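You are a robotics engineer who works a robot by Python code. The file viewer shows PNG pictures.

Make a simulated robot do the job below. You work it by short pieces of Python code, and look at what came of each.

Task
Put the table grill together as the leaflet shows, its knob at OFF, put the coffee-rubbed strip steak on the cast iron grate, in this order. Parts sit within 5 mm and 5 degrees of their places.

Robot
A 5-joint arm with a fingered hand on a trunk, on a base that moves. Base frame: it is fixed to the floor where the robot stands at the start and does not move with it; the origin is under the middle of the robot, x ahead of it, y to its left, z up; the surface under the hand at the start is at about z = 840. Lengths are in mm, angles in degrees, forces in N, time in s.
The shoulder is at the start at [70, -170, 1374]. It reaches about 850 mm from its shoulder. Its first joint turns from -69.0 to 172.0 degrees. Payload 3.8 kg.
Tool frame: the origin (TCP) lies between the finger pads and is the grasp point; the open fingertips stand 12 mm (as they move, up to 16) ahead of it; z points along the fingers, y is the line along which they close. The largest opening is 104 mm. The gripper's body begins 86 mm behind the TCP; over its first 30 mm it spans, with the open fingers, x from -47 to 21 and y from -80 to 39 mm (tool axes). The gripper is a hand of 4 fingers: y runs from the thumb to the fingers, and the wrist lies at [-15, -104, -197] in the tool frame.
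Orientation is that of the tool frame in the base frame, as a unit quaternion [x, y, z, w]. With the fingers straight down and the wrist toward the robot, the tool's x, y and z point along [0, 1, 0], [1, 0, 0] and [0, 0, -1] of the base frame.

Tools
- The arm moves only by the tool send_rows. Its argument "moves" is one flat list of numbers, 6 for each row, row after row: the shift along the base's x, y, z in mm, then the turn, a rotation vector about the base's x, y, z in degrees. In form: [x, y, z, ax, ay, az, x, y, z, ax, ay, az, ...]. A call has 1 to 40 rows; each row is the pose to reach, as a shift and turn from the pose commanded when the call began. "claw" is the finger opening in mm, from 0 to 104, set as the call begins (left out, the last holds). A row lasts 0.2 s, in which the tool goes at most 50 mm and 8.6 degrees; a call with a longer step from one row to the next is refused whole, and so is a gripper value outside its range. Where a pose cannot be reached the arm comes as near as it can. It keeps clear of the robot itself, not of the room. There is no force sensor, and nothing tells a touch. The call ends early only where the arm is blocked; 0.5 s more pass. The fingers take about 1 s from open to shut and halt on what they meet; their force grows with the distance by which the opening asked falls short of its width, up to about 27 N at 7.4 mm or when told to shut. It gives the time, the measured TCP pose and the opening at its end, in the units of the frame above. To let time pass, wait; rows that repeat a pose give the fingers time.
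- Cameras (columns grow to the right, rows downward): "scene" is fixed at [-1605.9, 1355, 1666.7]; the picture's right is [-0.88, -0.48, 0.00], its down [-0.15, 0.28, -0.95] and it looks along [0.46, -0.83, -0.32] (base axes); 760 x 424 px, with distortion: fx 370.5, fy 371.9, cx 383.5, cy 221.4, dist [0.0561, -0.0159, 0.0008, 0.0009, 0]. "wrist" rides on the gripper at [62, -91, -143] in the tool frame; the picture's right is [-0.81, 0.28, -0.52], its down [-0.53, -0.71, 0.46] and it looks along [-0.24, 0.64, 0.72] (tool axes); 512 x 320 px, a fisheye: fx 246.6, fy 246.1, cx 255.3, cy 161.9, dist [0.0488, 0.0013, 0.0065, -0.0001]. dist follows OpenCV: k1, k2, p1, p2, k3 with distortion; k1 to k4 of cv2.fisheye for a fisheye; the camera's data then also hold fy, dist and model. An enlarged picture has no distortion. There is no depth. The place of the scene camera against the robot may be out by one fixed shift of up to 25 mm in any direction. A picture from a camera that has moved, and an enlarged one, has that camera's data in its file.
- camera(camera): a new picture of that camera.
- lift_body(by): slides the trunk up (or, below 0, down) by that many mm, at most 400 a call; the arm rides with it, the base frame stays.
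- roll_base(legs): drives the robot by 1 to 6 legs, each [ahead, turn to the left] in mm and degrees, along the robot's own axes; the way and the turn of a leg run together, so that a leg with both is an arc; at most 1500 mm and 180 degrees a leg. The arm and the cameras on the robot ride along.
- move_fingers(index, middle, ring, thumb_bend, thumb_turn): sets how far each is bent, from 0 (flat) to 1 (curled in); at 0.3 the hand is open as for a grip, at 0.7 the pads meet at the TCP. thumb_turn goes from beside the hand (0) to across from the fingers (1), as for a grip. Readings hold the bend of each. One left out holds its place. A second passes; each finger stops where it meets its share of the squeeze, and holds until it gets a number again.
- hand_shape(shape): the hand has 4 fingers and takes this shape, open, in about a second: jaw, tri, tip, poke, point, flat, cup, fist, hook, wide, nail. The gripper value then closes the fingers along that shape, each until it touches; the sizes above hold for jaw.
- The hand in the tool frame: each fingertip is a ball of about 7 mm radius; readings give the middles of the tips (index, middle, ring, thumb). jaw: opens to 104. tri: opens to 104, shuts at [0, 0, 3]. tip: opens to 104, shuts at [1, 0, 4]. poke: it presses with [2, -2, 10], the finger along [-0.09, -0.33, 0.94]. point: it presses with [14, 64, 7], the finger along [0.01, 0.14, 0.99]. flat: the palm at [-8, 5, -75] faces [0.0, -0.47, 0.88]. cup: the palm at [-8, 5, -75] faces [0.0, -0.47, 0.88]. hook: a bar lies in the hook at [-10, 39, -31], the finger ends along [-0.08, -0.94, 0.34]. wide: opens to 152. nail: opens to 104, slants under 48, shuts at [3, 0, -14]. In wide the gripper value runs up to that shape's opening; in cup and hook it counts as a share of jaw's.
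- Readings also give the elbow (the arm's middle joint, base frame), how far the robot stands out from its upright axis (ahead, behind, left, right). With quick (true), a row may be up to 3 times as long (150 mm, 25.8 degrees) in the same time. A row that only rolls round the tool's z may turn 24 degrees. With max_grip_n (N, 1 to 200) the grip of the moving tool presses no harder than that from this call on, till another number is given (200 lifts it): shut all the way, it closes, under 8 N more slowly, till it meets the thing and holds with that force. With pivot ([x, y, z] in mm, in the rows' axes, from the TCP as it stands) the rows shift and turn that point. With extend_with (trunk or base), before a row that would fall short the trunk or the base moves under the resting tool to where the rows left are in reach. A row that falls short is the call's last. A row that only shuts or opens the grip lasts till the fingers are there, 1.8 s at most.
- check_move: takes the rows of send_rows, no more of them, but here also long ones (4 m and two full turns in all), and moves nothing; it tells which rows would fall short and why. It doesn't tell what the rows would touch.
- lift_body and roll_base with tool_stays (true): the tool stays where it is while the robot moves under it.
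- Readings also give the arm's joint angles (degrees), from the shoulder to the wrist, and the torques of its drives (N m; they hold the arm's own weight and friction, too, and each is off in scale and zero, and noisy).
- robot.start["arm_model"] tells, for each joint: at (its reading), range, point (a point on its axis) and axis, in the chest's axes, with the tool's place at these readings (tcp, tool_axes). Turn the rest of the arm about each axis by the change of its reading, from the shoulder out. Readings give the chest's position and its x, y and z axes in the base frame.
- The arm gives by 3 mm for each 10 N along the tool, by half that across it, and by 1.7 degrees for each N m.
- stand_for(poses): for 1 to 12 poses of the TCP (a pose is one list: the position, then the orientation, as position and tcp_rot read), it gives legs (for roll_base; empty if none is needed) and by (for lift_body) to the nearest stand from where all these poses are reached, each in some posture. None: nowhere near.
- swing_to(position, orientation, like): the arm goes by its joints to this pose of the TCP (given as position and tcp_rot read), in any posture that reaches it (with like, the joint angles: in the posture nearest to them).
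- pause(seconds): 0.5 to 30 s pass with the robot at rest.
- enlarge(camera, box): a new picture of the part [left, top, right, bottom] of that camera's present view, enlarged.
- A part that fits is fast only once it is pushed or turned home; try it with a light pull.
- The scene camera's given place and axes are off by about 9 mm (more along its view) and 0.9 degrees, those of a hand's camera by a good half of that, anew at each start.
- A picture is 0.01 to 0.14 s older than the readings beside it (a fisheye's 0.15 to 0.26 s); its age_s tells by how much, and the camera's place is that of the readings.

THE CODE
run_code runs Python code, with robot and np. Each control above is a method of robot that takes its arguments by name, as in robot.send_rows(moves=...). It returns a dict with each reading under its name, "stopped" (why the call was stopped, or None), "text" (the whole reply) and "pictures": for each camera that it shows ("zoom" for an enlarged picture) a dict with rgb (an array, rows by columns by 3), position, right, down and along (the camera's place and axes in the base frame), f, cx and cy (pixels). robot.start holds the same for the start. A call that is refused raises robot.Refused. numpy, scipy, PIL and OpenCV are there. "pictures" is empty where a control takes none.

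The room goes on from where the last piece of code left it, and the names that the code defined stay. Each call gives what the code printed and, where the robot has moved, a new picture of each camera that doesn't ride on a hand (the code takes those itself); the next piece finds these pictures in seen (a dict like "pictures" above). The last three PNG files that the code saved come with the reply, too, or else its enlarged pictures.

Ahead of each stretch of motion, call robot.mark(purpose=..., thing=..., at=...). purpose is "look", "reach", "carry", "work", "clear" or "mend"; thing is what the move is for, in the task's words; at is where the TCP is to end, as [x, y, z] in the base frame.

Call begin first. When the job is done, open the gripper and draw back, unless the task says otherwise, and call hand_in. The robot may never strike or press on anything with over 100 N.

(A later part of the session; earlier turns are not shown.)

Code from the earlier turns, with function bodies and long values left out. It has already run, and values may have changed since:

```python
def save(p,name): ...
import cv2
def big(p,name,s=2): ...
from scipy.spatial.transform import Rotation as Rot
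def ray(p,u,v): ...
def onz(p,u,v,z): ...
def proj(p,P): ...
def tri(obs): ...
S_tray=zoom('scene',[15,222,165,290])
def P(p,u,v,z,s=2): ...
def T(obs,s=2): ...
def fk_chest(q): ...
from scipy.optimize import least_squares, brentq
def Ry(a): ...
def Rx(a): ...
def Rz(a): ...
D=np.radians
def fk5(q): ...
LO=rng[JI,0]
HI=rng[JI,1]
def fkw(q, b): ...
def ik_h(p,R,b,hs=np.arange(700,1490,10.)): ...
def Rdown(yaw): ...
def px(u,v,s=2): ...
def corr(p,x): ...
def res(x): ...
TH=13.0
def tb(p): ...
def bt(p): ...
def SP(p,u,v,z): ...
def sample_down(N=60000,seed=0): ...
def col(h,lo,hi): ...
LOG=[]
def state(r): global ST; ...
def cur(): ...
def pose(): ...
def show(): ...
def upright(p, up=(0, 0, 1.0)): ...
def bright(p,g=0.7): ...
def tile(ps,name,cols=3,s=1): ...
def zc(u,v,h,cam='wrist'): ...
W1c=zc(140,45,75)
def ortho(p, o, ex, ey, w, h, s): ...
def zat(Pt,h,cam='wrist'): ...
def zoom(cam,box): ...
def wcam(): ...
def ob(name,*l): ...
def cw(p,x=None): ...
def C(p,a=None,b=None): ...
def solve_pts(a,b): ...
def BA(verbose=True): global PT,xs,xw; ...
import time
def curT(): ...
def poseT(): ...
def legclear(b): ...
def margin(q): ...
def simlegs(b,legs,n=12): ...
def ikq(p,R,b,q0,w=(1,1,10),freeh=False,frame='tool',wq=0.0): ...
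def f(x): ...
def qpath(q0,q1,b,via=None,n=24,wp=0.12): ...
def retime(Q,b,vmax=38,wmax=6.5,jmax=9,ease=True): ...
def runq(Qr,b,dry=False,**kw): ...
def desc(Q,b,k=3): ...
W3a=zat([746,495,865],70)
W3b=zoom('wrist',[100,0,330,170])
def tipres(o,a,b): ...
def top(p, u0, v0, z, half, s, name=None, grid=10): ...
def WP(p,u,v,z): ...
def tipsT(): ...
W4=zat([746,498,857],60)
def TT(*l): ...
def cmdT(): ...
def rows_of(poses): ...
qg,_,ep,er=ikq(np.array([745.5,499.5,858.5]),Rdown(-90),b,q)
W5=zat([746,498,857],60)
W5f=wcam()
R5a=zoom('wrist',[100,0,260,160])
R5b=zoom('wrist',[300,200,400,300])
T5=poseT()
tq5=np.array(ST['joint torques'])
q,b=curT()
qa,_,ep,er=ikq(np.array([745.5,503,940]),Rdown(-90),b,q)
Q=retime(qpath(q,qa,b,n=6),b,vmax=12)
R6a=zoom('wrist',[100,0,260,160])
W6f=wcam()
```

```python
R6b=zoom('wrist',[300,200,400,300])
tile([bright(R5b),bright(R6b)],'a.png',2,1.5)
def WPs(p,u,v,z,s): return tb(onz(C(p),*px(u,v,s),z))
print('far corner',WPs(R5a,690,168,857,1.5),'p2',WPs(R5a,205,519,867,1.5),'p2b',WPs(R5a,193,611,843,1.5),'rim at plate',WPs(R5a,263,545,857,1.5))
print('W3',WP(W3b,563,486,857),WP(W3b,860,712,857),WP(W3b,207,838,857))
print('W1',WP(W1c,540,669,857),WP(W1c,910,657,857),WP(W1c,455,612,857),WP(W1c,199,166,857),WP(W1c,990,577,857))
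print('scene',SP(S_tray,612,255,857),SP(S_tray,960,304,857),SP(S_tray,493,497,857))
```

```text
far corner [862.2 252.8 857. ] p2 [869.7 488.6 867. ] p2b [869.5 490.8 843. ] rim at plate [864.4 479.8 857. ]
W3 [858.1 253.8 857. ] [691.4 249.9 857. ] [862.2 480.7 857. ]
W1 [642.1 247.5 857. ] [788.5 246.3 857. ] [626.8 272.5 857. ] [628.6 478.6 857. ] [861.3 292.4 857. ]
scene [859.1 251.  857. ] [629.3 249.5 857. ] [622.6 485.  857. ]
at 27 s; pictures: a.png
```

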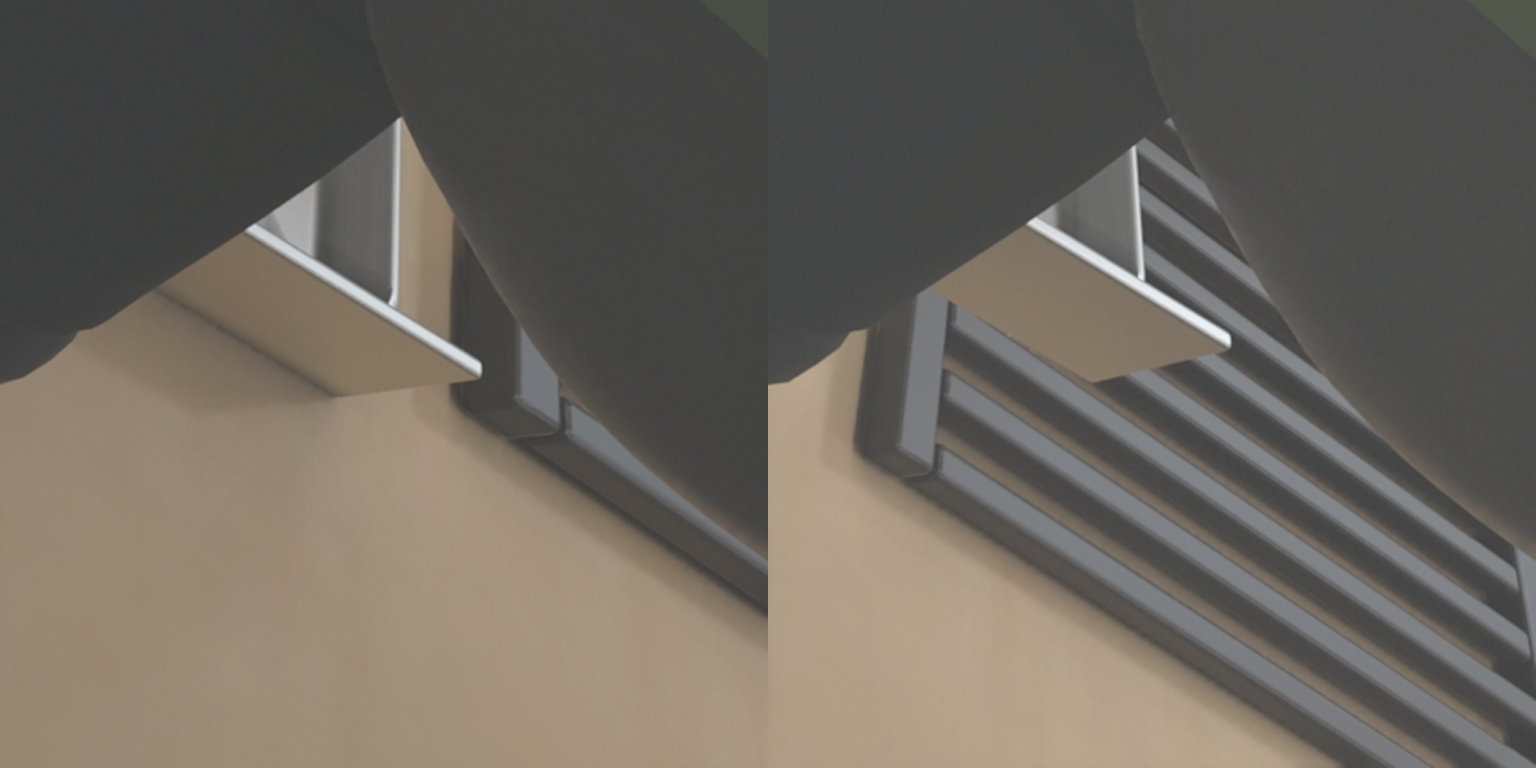

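```python
RT0=Rz(D(-90)); OT0=np.array([746,490,843.])
def toTray(X): return RT0.T@(X-OT0)
TRP=dict(far=toTray(WPs(R5a,690,168,857,1.5)),p2=toTray(WPs(R5a,205,519,867,1.5)),p2b=toTray(WPs(R5a,193,611,843,1.5)),p1=toTray(WPs(R5b,481,372,867,1.5)),p1b=toTray(WPs(R5b,338,397,843,1.5)))
print(TRP)
def fitpose(model,obs,R0,t0,prior=None):
    """obs: (name,pic,u,v) in picture px; returns table-frame pose"""
    def f(x):
        R=Rot.from_rotvec(np.radians(x[:3])).as_matrix()@R0; r=[]
        for n,p,u,v in obs:
            o,d=ray(C(p),u,v); X=bt(R@model[n]+t0+x[3:]); r+=list(np.cross(X-o,d)/(0.4 if 'tool' in p else 1.5))
        return np.r_[r,x/(prior if prior is not None else np.array([20,20,20,20,20,20.]))]
    s=least_squares(f,np.zeros(6)); return Rot.from_rotvec(np.radians(s.x[:3])).as_matrix()@R0,t0+s.x[3:],s.cost
def rel(T,R,t): return T[1].T@R,T[1].T@(t-T[0])
def ab(T,H): return T[1]@H[0],T[0]+T[1]@H[1]
H5=rel(T5,RT0,OT0); R_,t_=ab(poseT(),H5)
o6=[('far',R6a,*px(1418-768,211,1.5)),('p2',R6a,*px(968-768,518,1.5)),('p2b',R6a,*px(949-768,617,1.5)),('p1',R6b,*px(1231-768,342,1.5)),('p1b',R6b,*px(1097-768,382,1.5))]
R6,t6,c=fitpose(TRP,o6,R_,t_); HT6=rel(poseT(),R6,t6)
print(c,t6,'tray ypr',Rot.from_matrix(R6).as_euler('ZYX',degrees=True),'change in hand',Rot.from_matrix(H5[0].T@HT6[0]).as_rotvec(degrees=True),HT6[1]-H5[1])
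BOX={'table':([305,-2500,780],[932,565,843]),'wall':([935,-3000,0],[1100,3000,2500]),'body':([338,-214,840],[606,190,942]),
     'grate':([340,215,840],[600,495,876]),'can':([805,-568,840],[878,-495,1040]),'plate':([345,-520,840],[615,-245,885])}
def sdbox(P,lo,hi):
    d=np.maximum(np.array(lo)-P,P-np.array(hi)); return np.linalg.norm(np.maximum(d,0),axis=1)+np.minimum(d.max(1),0)
def sdleaf(P):
    d=np.stack([(P[:,2]-846)*0.523-(P[:,0]-702)*0.852,P[:,0]-900,P[:,1]-203,-228-P[:,1],P[:,2]-1108],1)
    return np.linalg.norm(np.maximum(d,0),axis=1)+np.minimum(d.max(1),0)
def sd(P,skip=()):
    return np.min([sdbox(P,*v) for k,v in BOX.items() if k not in skip]+[sdleaf(P)],0)
HANDP=np.array([[0,35,0,8],[0,-35,0,8],[-27,35,0,8],[-10,52,-45,16],[-35,52,-45,14],[0,-45,-35,12],[-12,15,-90,35],[-12,-40,-100,40],[62,-91,-143,25],[-15,-75,-155,42],[-15,-104,-197,45]],float)
def bodypts(q,b,held=None):
    p,R,E,W=fkw(q,b); P=[np.c_[p+HANDP[:,:3]@R.T,HANDP[:,3]],np.array([[*(E+(W-E)*s),48] for s in (0,.33,.66)])]
    if held is not None: P.append(np.c_[p+held@R.T,np.zeros(len(held))])
    return np.vstack(P),p,R
def selfd(P,b):
    Pc=(P-np.array([b[0],b[1],b[3]]))@Rz(D(b[2]))
    return np.minimum(np.minimum(sdbox(Pc,[-80,-110,-270],[150,110,60]),sdbox(Pc,[-210,-140,-1400],[-60,140,0])),sdbox(Pc,[0,-80,60],[200,80,420]))
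def optpath(q0,q1,b,held=None,up=None,wt=0.5,clear=35,N=12,init=None,skip=(),wc=0.08):
    """smooth joint path; keeps tool-frame vector 'up' vertical, and keeps clear of the room"""
    q0=np.array(q0,float);q1=np.array(q1,float)
    Q0=np.array([q0+(q1-q0)*s for s in np.linspace(0,1,N+1)]) if init is None else init
    def one(q):
        P,p,R=bodypts(q,b,held); d=np.minimum(sd(P[:,:3],skip),selfd(P[:,:3],b))-P[:,3]
        return p,((R@up)[:2]*57.3*wt if up is not None else np.zeros(2)),d
    d0=one(q0)[2]; d1=one(q1)[2]; cache={}
    def onec(q):
        k=q.tobytes()
        if k not in cache: cache[k]=one(q)
        return cache[k]
    def f(x):
        Q=np.vstack([q0,x.reshape(-1,5),q1]); O=[onec(q) for q in Q]; Pp=np.array([o[0] for o in O])
        r=[np.diff(Q,axis=0).ravel()*0.6,np.diff(Q,2,axis=0).ravel()*1.5,np.diff(Pp,axis=0).ravel()*wc,np.diff(Pp,2,axis=0).ravel()*wc*2]
        for i,o in enumerate(O[1:-1],1):
            need=np.minimum(clear,np.minimum(d0+i*12,d1+(N-i)*12))
            r+=[o[1],np.minimum(o[2]-need,0)*1.0]
        return np.concatenate(r)
    s=least_squares(f,np.clip(Q0[1:-1],LO+2.01,HI-2.01).ravel(),bounds=(np.tile(LO+2,N-1),np.tile(HI-2,N-1)),max_nfev=40)
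    Q=np.vstack([q0,s.x.reshape(-1,5),q1])
    from scipy.interpolate import CubicSpline
    return CubicSpline(np.arange(N+1),Q)(np.linspace(0,N,3*N+1))
def rep(Q,b,held=None,up=None,k=2,skip=()):
    for q in list(Q[:-1:k])+[Q[-1]]:
        P,p,R=bodypts(q,b,held); d=sd(P[:,:3],skip)-P[:,3]; ds=selfd(P[:,:3],b)-P[:,3]
        print(np.round(q).astype(int).tolist(),np.round(p).astype(int).tolist(),'clr %d(%d) self %d'%(d.min(),d.argmin(),ds.min()),'tilt %.0f'%np.degrees(np.arccos(np.clip((R@(up if up is not None else np.array([0,0,-1.])))[2],-1,1))))
trayP=np.array([[x,y,z] for x in (0,120,240) for y in (-122,0,122) for z in (0,)],float)@HT6[0].T+HT6[1]
upT=HT6[0][:,2]
q,b=curT()
Rt=Rz(D(b[2]))@Ry(D(-1))@HT6[0].T; pt=np.array([b[0],b[1],0])+Rz(D(b[2]))@np.array([390,-154,960.])
q1,_,ep,er=ikq(pt,Rt,b,np.array([0,0,120,-80,0.]),w=(3,1,1)); print(q1,ep,er)
t=time.time(); Qp=optpath(q,q1,b,trayP,upT); Q=retime(Qp,b,vmax=30,wmax=5); print(time.time()-t); rep(Q,b,trayP,upT); runq(Q,b,dry=True)
```

```text
{'far': array([237.2, 116.2,  14. ]), 'p2': array([  1.4, 123.7,  24. ]), 'p2b': array([ -0.8, 123.5,   0. ]), 'p1': array([   0.6, -116.5,   24. ]), 'p1b': array([  -0.9, -115.1,    0. ])}
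0.9547157361208457 [747.1 490.8 923.4] tray ypr [-89.1   0.5  -1.4] change in hand [0.7 4.7 1.2] [ 0.5  2.9 -0.1]
[-14.8   0.1 133.8 -78.7   1.4] [ 0. -0.  0.] [ 0.   0.2 -0.1]
0.8628699779510498
[20, 42, 64, -91, 89] [744, 515, 935] clr 52(14) self 241 tilt 2
[11, 40, 78, -93, 87] [720, 564, 918] clr 38(22) self 229 tilt 3
[3, 38, 91, -94, 84] [691, 612, 909] clr 33(22) self 219 tilt 4
[-2, 36, 101, -94, 80] [665, 655, 909] clr 29(22) self 207 tilt 4
[-6, 34, 110, -93, 74] [644, 693, 915] clr 31(22) self 189 tilt 5
[-9, 32, 117, -92, 68] [626, 727, 925] clr 34(22) self 173 tilt 5
[-11, 30, 122, -90, 59] [615, 759, 936] clr 41(22) self 151 tilt 5
[-12, 26, 126, -88, 50] [604, 791, 945] clr 54(22) self 130 tilt 4
[-13, 22, 130, -85, 40] [594, 824, 952] clr 75(22) self 107 tilt 3
[-14, 15, 132, -83, 27] [581, 859, 957] clr 95(20) self 80 tilt 2
[-14, 7, 133, -80, 13] [566, 899, 958] clr 95(20) self 48 tilt 1
[-15, 0, 134, -79, 1] [554, 931, 960] clr 101(20) self 18 tilt 1
23 rows: every row is in reach
at 27 s; pictures: scene
```

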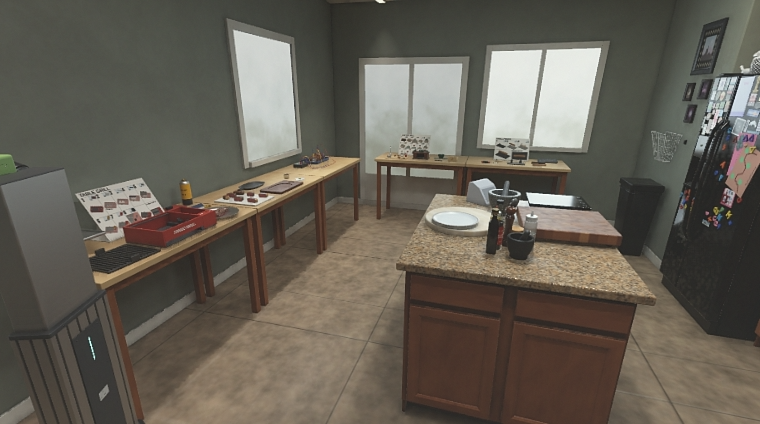

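```python
pt=np.array([b[0],b[1],0])+Rz(D(b[2]))@np.array([410,-154,975.])
q1,_,ep,er=ikq(pt,Rt,b,q1,w=(3,1,1))
Qp=optpath(q,q1,b,trayP,upT,clear=55); Q=retime(Qp,b,vmax=32,wmax=5.5); rep(Q,b,trayP,upT,4)
runq(Q,b)
R7a=zoom('wrist',[100,0,260,160]); tile([bright(R6a),bright(R7a)],'a.png',2,1.5)
q,b=curT()
def f(x): return simlegs(b,[[-340,85-b[2]],[x[0],0],[x[1],-85]])[-1][:2]-np.array([-400,200])
x=least_squares(f,[-276,-320]).x; legs=[[-340,85-b[2]],[x[0],0],[x[1],-85]]; print(np.array(legs))
def pathclear(q,b,legs,held=None,skip=()):
    path=simlegs(b,legs); ds=[]
    for p in path:
        P=bodypts(q,[*p,b[3]],held)[0]; ds.append((sd(P[:,:3],skip)-P[:,3]).min())
    print('leg clear %.0f'%min(legclear(p) for p in path),'arm clear %.0f at step %d'%(min(ds),np.argmin(ds)),'end',path[-1],'base u range %.0f %.0f'%(path[:,0].min(),path[:,0].max()))
pathclear(q,b,legs,trayP)
```

```text
[20, 43, 65, -92, 89] [741, 513, 940] clr 56(14) self 243 tilt 2
[1, 41, 96, -100, 84] [670, 599, 929] clr 54(22) self 232 tilt 7
[-9, 37, 114, -98, 73] [623, 680, 929] clr 45(22) self 196 tilt 7
[-12, 29, 125, -92, 56] [602, 764, 941] clr 55(22) self 143 tilt 6
[-11, 19, 131, -87, 34] [594, 842, 961] clr 81(22) self 97 tilt 3
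[-10, 2, 133, -83, 5] [576, 926, 973] clr 81(20) self 28 tilt 1
[-10, 0, 133, -83, 1] [573, 937, 975] clr 82(20) self 17 tilt 1
t 31.5 stopped None | tcp(table) [572.2 936.1 974.1] w 20.7 | base(table) [ 135.2  943.4 1373.9] hd 19.77 | q [ -9.9   0.2 133.5 -83.4   0.9] | model err [-0.1 -0.2  1.5] [-0.1  0.1 -0. ]
[[-340.    65.2]
 [-194.3    0. ]
 [-479.1  -85. ]]
leg clear 93 arm clear 23 at step 34 end [-400.  200.    0.] base u range -400 135
at 32 s; pictures: scene, a.png
```

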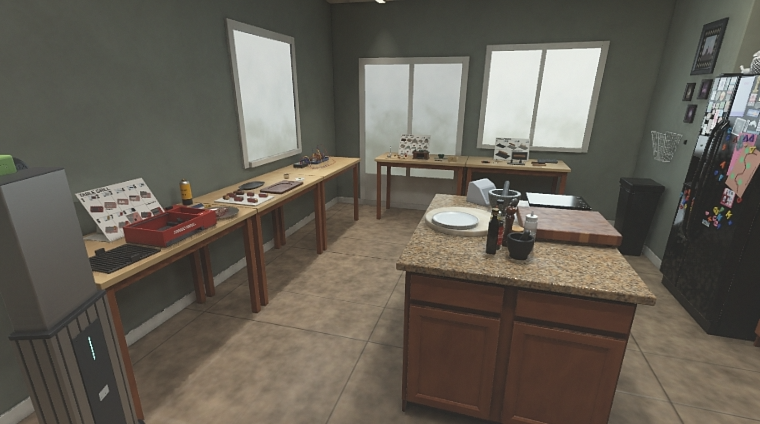

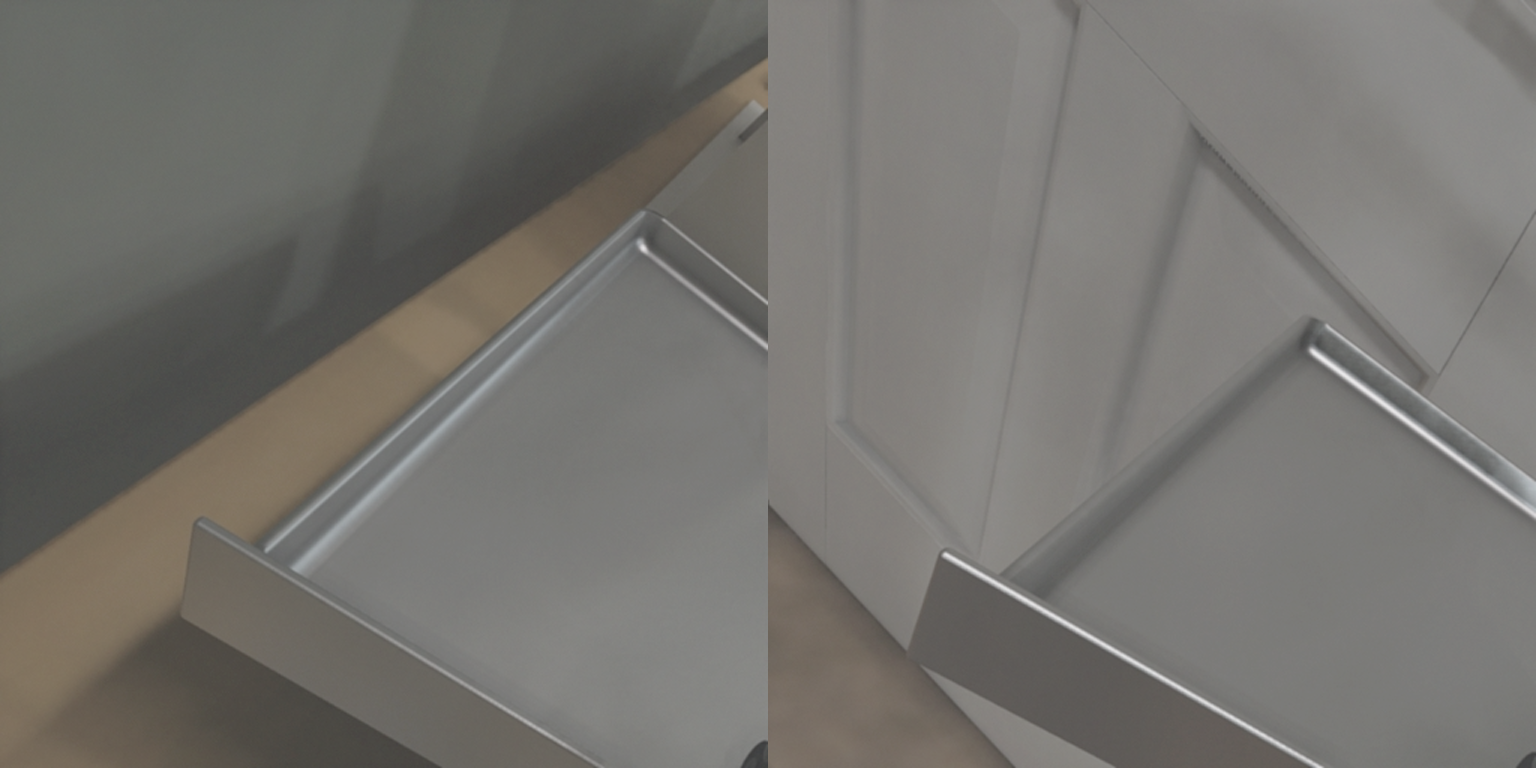

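```python
print(ST['fingertips'],ST['bend'],ST['joint torques'])
R7b=zoom('wrist',[300,200,400,300]); R7c=zoom('wrist',[200,140,320,260]); big(bright(R7c,0.5),'a.png'); big(bright(wcam()),'b.png',3); big(bright(R7b),'c.png',1.5)
```

```text
[[8.8, 19.3, 3.5], [-10.5, 18.1, 3.8], [-25.6, -4.4, -65.9], [-0.1, -19.5, 3.6]] [0.61, 0.62, 1.0, 0.62, 1.0] [6.73, -1.05, -0.71, 5.88, 0.04, 1.42, 0.14]
at 32 s; pictures: a.png, b.png, c.png
```

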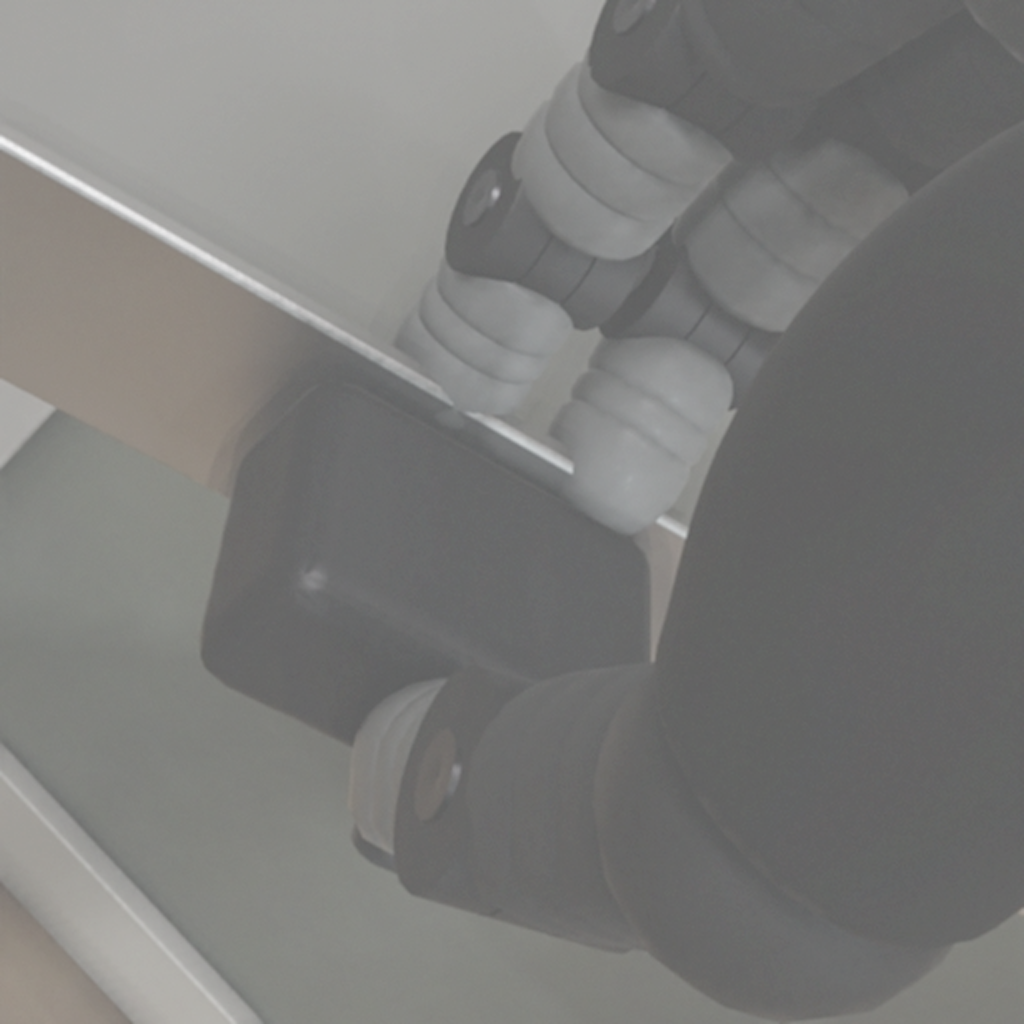

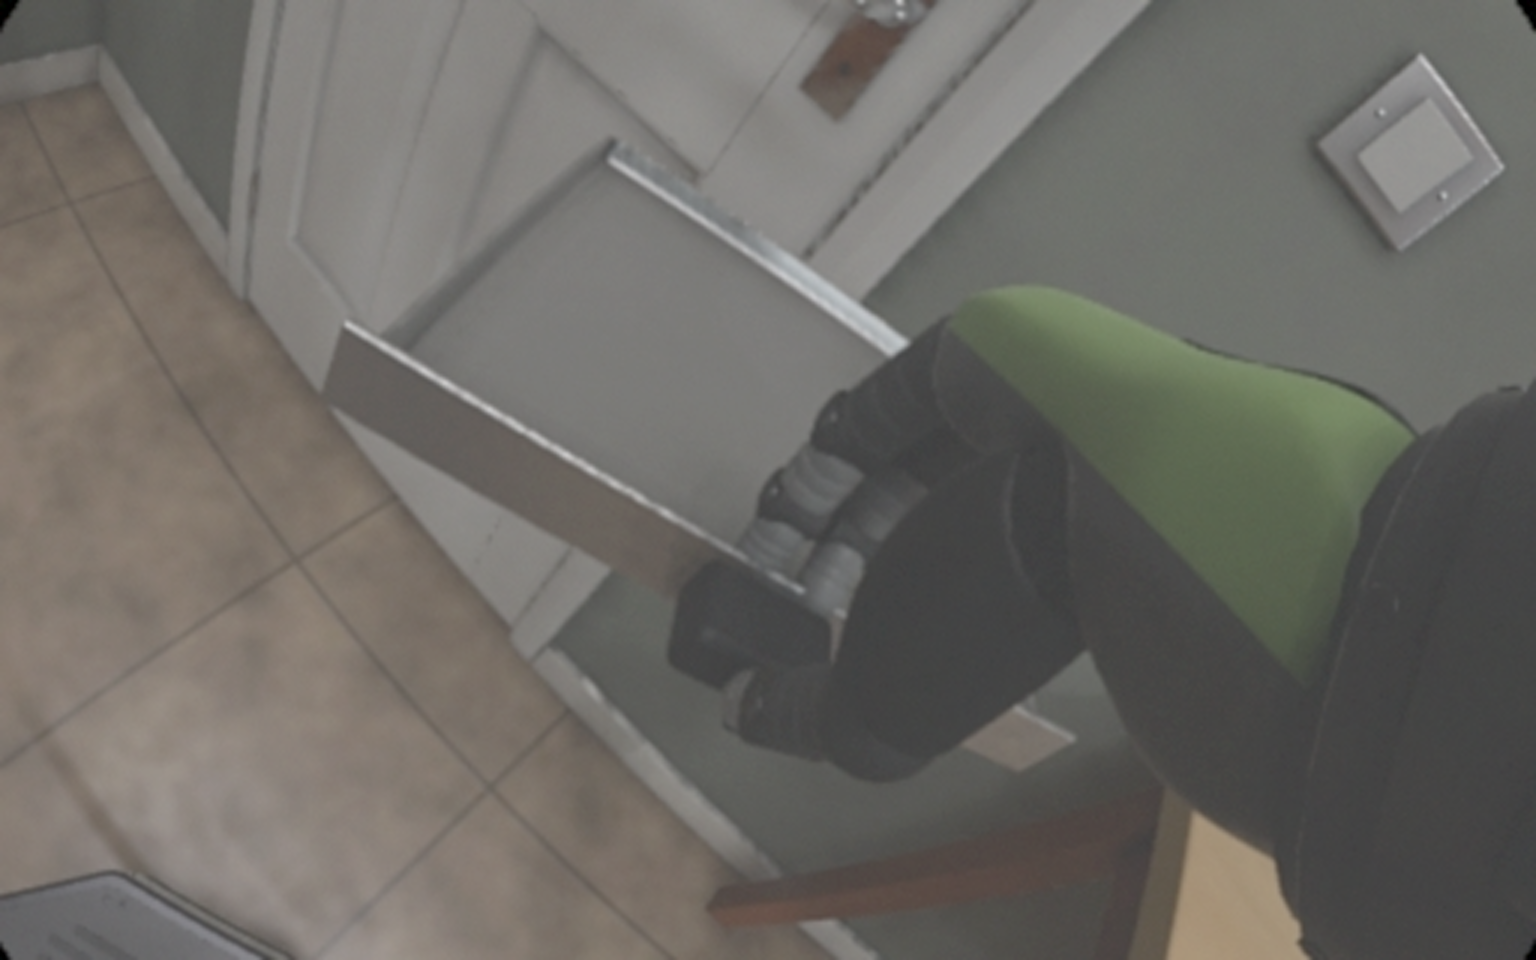

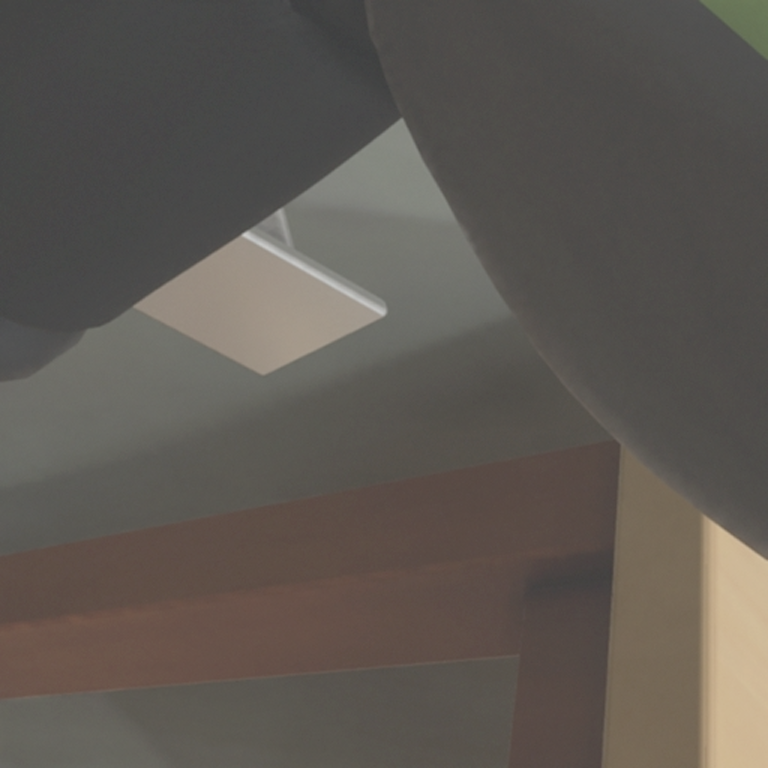

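```python
R_,t_=ab(poseT(),HT6)
o7=[('far',R7a,*px(1312-768,318,1.5)),('p2',R7a,*px(943-768,549,1.5)),('p2b',R7a,*px(908-768,653,1.5)),('p1',R7b,*px(387,309,1.5)),('p1b',R7b,*px(264,375,1.5))]
R7,t7,c=fitpose(TRP,o7,R_,t_); HT7=rel(poseT(),R7,t7)
print(c,t7,'tray ypr',Rot.from_matrix(R7).as_euler('ZYX',degrees=True),'change in hand',Rot.from_matrix(H5[0].T@HT7[0]).as_rotvec(degrees=True),HT7[1]-H5[1])
for H,k in ((H5,-3),(HT6,-2),(HT7,-1)):
    tp=np.array(LOG[k]['fingertips']); print(LOG[k]['time_s'],[(H[0].T@(t-H[1])).round(1).tolist() for t in tp[[0,1,3]]])
for l in LOG: print(l['time_s'],l['joint angles'],l['joint torques'])
```

```text
2.0115235718425315 [578.3 939.3 953.8] tray ypr [23.9 10.9  2.1] change in hand [ 2.7 16.7  4.6] [ 1.  -4.2  4.8]
24.4 [[11.8, 8.0, 10.9], [11.8, -9.5, 12.0], [-31.2, -0.1, 14.6]]
26.6 [[7.5, 9.0, 12.5], [8.5, -9.5, 12.1], [-34.2, -0.5, 12.5]]
31.5 [[9.6, 7.4, 19.9], [7.0, -11.7, 19.6], [-28.5, 1.4, 10.3]]
2.6 [-53.1, 126.8, 0.0, 111.6, 0.0, -21.6, 126.8] [13.21, 4.73, -0.96, -0.23, 0.06, -0.21, 0.07]
12.8 [-53.0, 126.8, 0.0, 111.6, 0.0, -21.6, 126.8] [12.2, 5.1, -1.28, -0.57, 0.03, -0.19, 0.18]
17.4 [22.6, 42.8, 0.0, 59.6, 0.0, -90.1, 89.6] [10.76, 9.99, -0.72, 4.15, 0.05, 0.07, 0.22]
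18.3 [22.4, 42.8, 0.0, 59.9, 0.0, -90.2, 89.7] [11.06, 9.98, -1.06, 3.97, 0.06, 0.18, 0.11]
22.4 [25.8, 39.2, 0.0, 42.2, 0.0, -73.3, 90.9] [11.88, 8.82, -0.71, 4.25, 0.04, 0.21, 0.19]
23.1 [25.4, 39.0, 0.0, 42.3, 0.0, -73.1, 91.2] [12.09, 9.02, -1.15, 3.55, 0.06, 0.29, 0.1]
24.4 [25.5, 39.0, 0.0, 42.1, 0.0, -73.0, 91.1] [11.37, 9.17, -1.21, 4.51, 0.06, 0.16, 0.16]
26.6 [22.6, 42.9, 0.0, 60.6, 0.0, -90.9, 89.8] [12.3, 11.1, -1.28, 4.72, 0.08, 0.31, 0.13]
31.5 [-9.9, 0.2, 0.0, 133.5, 0.0, -83.4, 0.9] [6.73, -1.05, -0.71, 5.88, 0.04, 1.42, 0.14]
at 32 s; pictures: none, as the robot has not moved
```

```python
r=robot.enlarge(camera='wrist',box=[100,0,260,160]); print(r['text'][:200]); R8a=r['pictures']['zoom']; print(R7a['age_s'],R8a['age_s'])
a=cv2.cvtColor(R7a['rgb'].astype('uint8'),cv2.COLOR_RGB2GRAY).astype('float32'); c=cv2.cvtColor(R8a['rgb'].astype('uint8'),cv2.COLOR_RGB2GRAY).astype('float32')
def shift(a,c,x,y,h=25,m=30):
    res=cv2.matchTemplate(c[max(0,y-h-m):y+h+m,max(0,x-h-m):x+h+m],a[y-h:y+h,x-h:x+h],cv2.TM_CCOEFF_NORMED); _,v,_,l=cv2.minMaxLoc(res); return l[0]-min(m,x-h),l[1]-min(m,y-h),round(v,3)
print(shift(a,c,363,222),shift(a,c,117,370))
```

```text
2.42 times; it has an f, cx and cy of its own
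0.216 0.216
(0, 0, 0.999) (0, 0, 0.999)
at 32 s; pictures: 127_zoom.png
```

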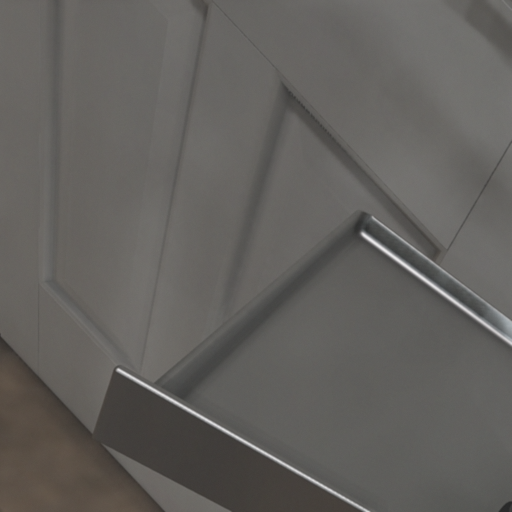

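```python
def trayPts(H): return np.array([[x,y,0] for x in (0,120,240) for y in (-122,0,122)],float)@H[0].T+H[1]
robot.mark(purpose='mend',thing='drip tray',at=bt([585,940,905]).tolist())
q,b=curT()
Rt=Rz(D(b[2]))@Ry(D(40))@Rdown(0); pt=np.array([b[0],b[1],0])+Rz(D(b[2]))@np.array([410,-154,900.])
q1,_,ep,er=ikq(pt,Rt,b,np.array([10,0,95,-105,0.]),w=(3,1,1)); print(q1,ep,er)
Q=retime(np.array([q,q1]),b,vmax=25,wmax=6.5); tp=trayPts(HT7); rep(Q,b,tp,HT7[0][:,2],3)
runq(Q,b); print(ST['fingertips'])
R9a=zoom('wrist',[100,0,260,160]); R9c=zoom('wrist',[200,140,320,260]); tile([bright(R7a),bright(R9a),bright(R7c,.5),bright(R9c,.5)],'a.png',2,1.2)
```

```text
[  13.8   -0.    95.7 -112.5    0. ] [ 0. -0. -0.] [ 0.  0. -0.]
[-8, 0, 131, -85, 1] [574, 937, 965] clr 94(20) self 18 tilt 14
[2, 0, 115, -98, 0] [578, 938, 916] clr 127(20) self 36 tilt 33
[12, 0, 98, -110, 0] [574, 937, 900] clr 188(20) self 35 tilt 51
[14, 0, 96, -113, 0] [573, 937, 900] clr 200(20) self 36 tilt 54
t 33.6 stopped None | tcp(table) [572.6 936.4 898.7] w 21.0 | base(table) [ 134.8  943.5 1374. ] hd 19.77 | q [  13.6    0.1   96.3 -112.3    0.5] | model err [1.1 0.6 2.3] [-0.1  0.  -0. ]
[[8.8, 19.3, 3.5], [-9.5, 18.2, 2.8], [-25.6, -4.4, -65.9], [-0.2, -19.7, 2.8]]
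at 34 s; pictures: scene, a.png
```

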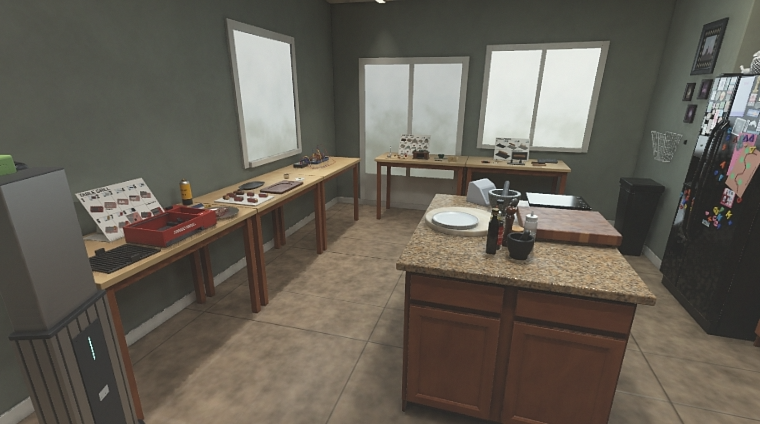

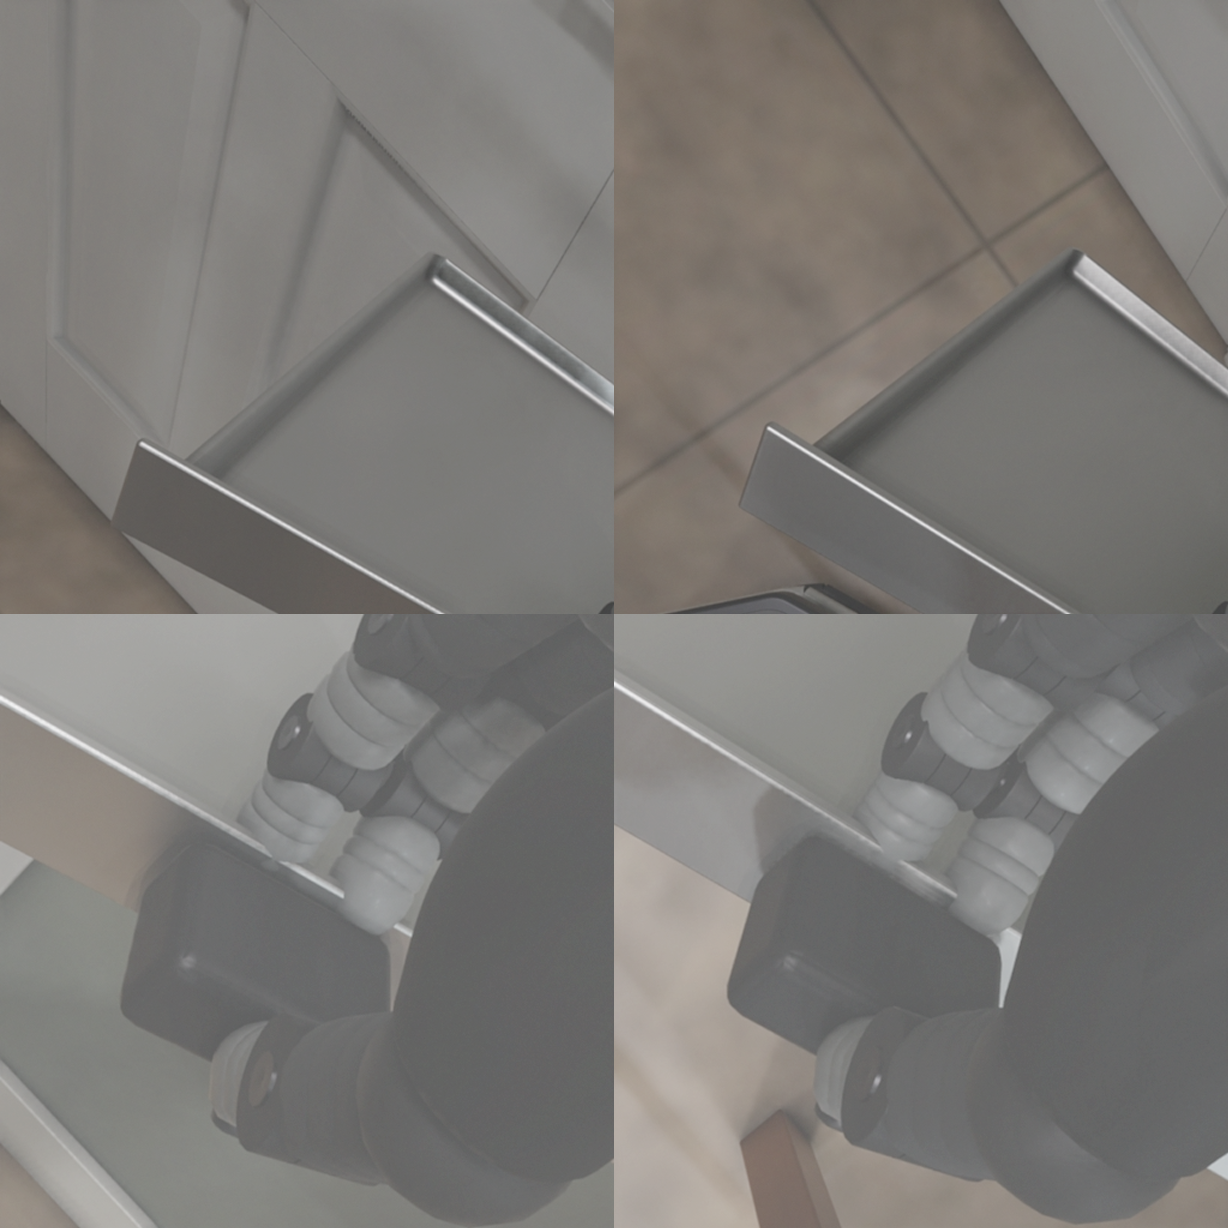

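```python
robot.mark(purpose='carry',thing='drip tray',at=bt([290,41,865]).tolist())
q,b=curT()
x=least_squares(lambda x:simlegs(b,[[x[0],x[1]]])[-1][:2]-np.array([-395,225]),[-950,68]).x
legs=[[float(x[0]),float(x[1])]]; print(legs); pathclear(q,b,legs+[[0,-b[2]-x[1]]],tp)
r=state(robot.roll_base(legs=legs)); show(); print(ST['fingertips'])
R10a=zoom('wrist',[100,0,260,160]); R10c=zoom('wrist',[200,140,320,260]); tile([bright(R9a),bright(R10a),bright(R9c,.5),bright(R10c,.5)],'a.png',2,1.2)
```

```text
[[-946.7279683703285, 67.66010749058783]]
leg clear 140 arm clear 139 at step 21 end [-395.  225.    0.] base u range -395 135
t 39.0 stopped None | tcp(table) [-227.3  620.2  899.8] w 21.0 | base(table) [-398.   214.6 1372.7] hd 87.72 | q [  13.6    0.1   96.3 -112.3    0.5] | model err [ 0.6 -1.1 -0.1] [0. 0. 0.]
[[7.0, 19.2, 3.9], [-11.1, 16.0, 2.8], [-25.6, -4.4, -65.9], [3.2, -19.8, 3.0]]
at 39 s; pictures: scene, a.png
```

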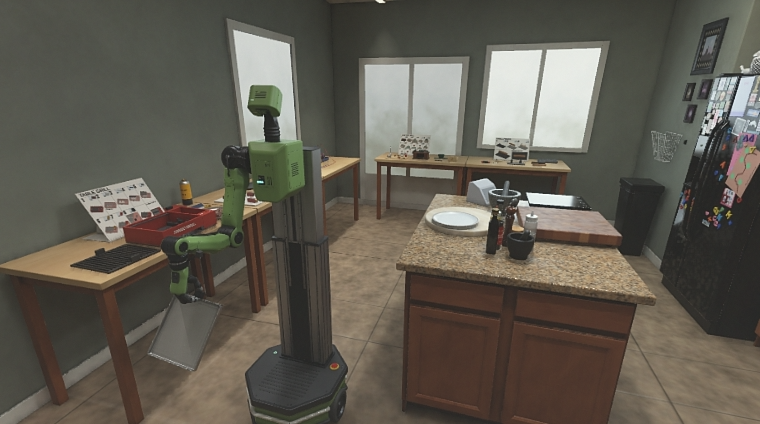

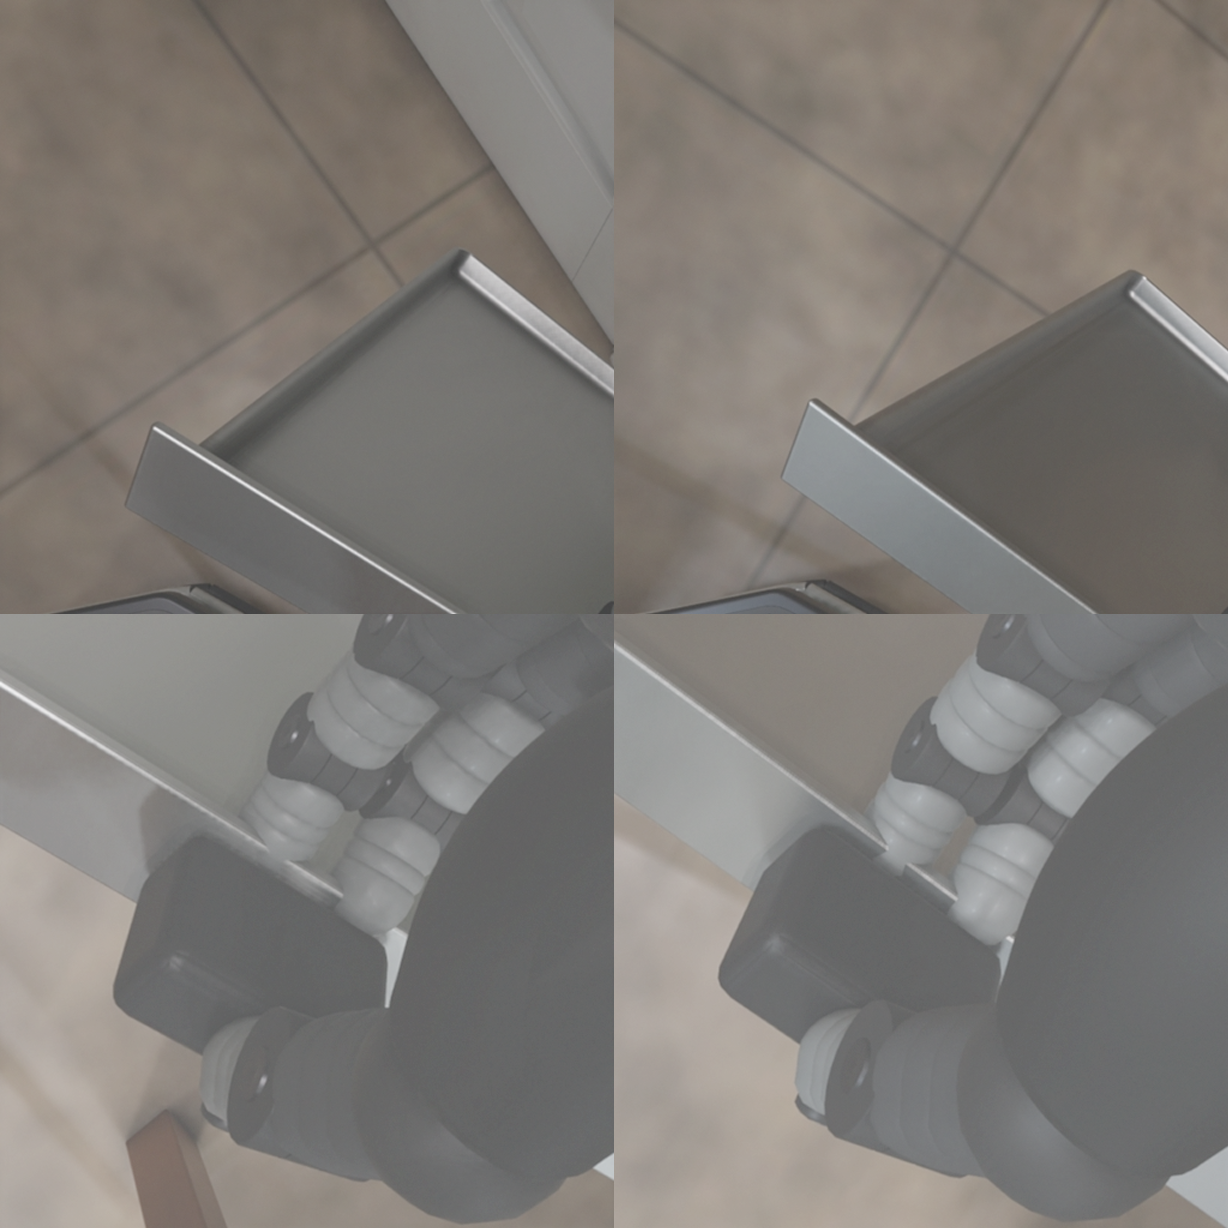

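```python
R10b=zoom('wrist',[280,190,400,310]); S10=zoom('scene',[135,250,255,380])
big(bright(R10b),'a.png',1.5); big(bright(S10),'b.png',2)
for l in LOG[-4:]: print(l['time_s'],l['width'],l['bend'],l['fingertips'])
```

```text
26.6 24.2 [0.59, 0.59, 1.0, 0.59, 1.0] [[9.7, 20.5, 3.7], [-8.8, 21.9, 4.0], [-25.6, -4.4, -65.9], [-0.7, -20.9, 1.9]]
31.5 20.7 [0.61, 0.62, 1.0, 0.62, 1.0] [[8.8, 19.3, 3.5], [-10.5, 18.1, 3.8], [-25.6, -4.4, -65.9], [-0.1, -19.5, 3.6]]
33.6 21.0 [0.61, 0.62, 1.0, 0.6, 1.0] [[8.8, 19.3, 3.5], [-9.5, 18.2, 2.8], [-25.6, -4.4, -65.9], [-0.2, -19.7, 2.8]]
39.0 21.0 [0.61, 0.64, 1.0, 0.6, 1.0] [[7.0, 19.2, 3.9], [-11.1, 16.0, 2.8], [-25.6, -4.4, -65.9], [3.2, -19.8, 3.0]]
at 39 s; pictures: a.png, b.png
```

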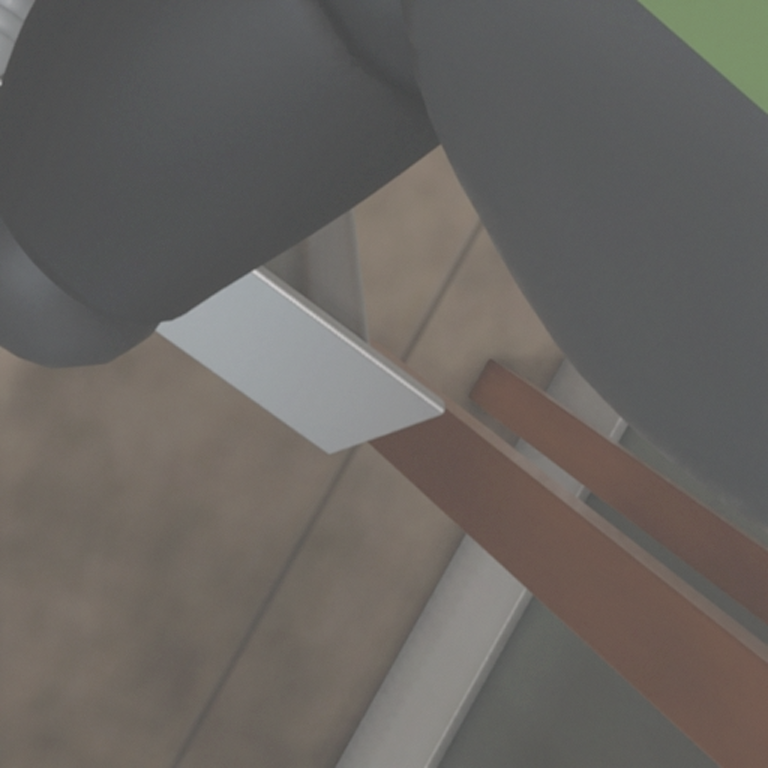

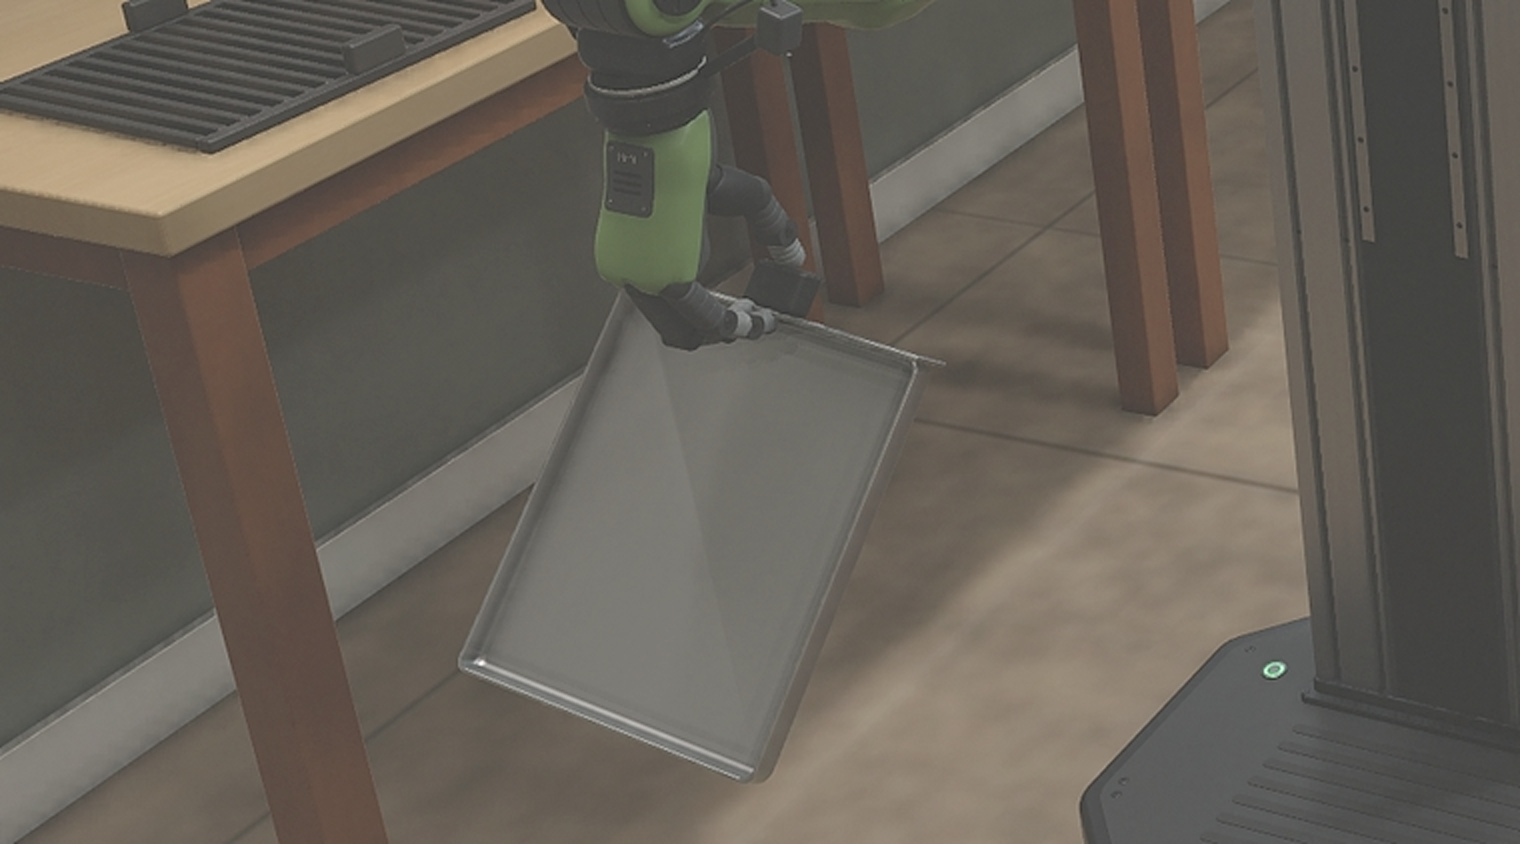

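```python
R_,t_=ab(poseT(),HT7)
o10=[('far',R10a,*px(1133-614,270,1.2)),('p2',R10a,*px(813-614,399,1.2)),('p2b',R10a,*px(781-614,478,1.2)),('p1',R10b,*px(444,410,1.5)),('p1b',R10b,*px(330,453,1.5))]
R10,t10,c=fitpose(TRP,o10,R_,t_); HT10=rel(poseT(),R10,t10)
print(c,t10,'tray ypr',Rot.from_matrix(R10).as_euler('ZYX',degrees=True),'change in hand',Rot.from_matrix(H5[0].T@HT10[0]).as_rotvec(degrees=True),HT10[1]-H5[1])
H=HT10; print([(H[0].T@(t-H[1])).round(1).tolist() for t in np.array(ST['fingertips'])[[0,1,3]]])
print('tray in tool frame ypr',Rot.from_matrix(Rdown(0)@H[0]).as_euler('ZYX',degrees=True))
print(proj(C(S10),[bt(R10@np.array(x)+t10) for x in ([238,116,14],[238,-116,14],[1,123,24])])*2)
```

```text
1.0742430329744495 [-228.5  610.3  879.2] tray ypr [81.5 51.2 -1.8] change in hand [ 3.4 14.3 -3.6] [ 0.9 -4.5  6.3]
[[9.4, 7.8, 20.4], [7.1, -10.4, 21.7], [-28.7, 1.4, 13.6]]
tray in tool frame ypr [-3.5 11.9  2. ]
[[739.7 775.3]
 [447.  660.2]
 [903.3 356.2]]
at 39 s; pictures: none, as the robot has not moved
```

```python
q,b=curT()
legs=[[-20.0,float(-0.5-b[2])]]; pathclear(q,b,legs,trayPts(HT10))
r=state(robot.roll_base(legs=legs)); show(); print(ST['fingertips'])
R11a=zoom('wrist',[100,0,260,160]); R11b=zoom('wrist',[280,190,400,310]); R11c=zoom('wrist',[200,140,320,260]); tile([bright(R11a),bright(R11b),bright(R10c,.5),bright(R11c,.5)],'a.png',2,1.2)
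W11=wcam(); big(bright(W11),'b.png',3)
```

```text
leg clear 453 arm clear 128 at step 8 end [-411.1  202.2   -0.5] base u range -411 -398
t 43.0 stopped None | tcp(table) [ -4.9  39.5 899.2] w 20.6 | base(table) [-413.2  202.8 1373.5] hd -1.20 | q [  13.5    0.1   96.2 -112.2    0.5] | model err [-1.3 -0.4  0.2] [-0.1 -0.  -0. ]
[[7.5, 17.7, 4.4], [-7.6, 17.0, 3.6], [-25.6, -4.4, -65.9], [-0.3, -19.9, 2.7]]
at 43 s; pictures: scene, a.png, b.png
```

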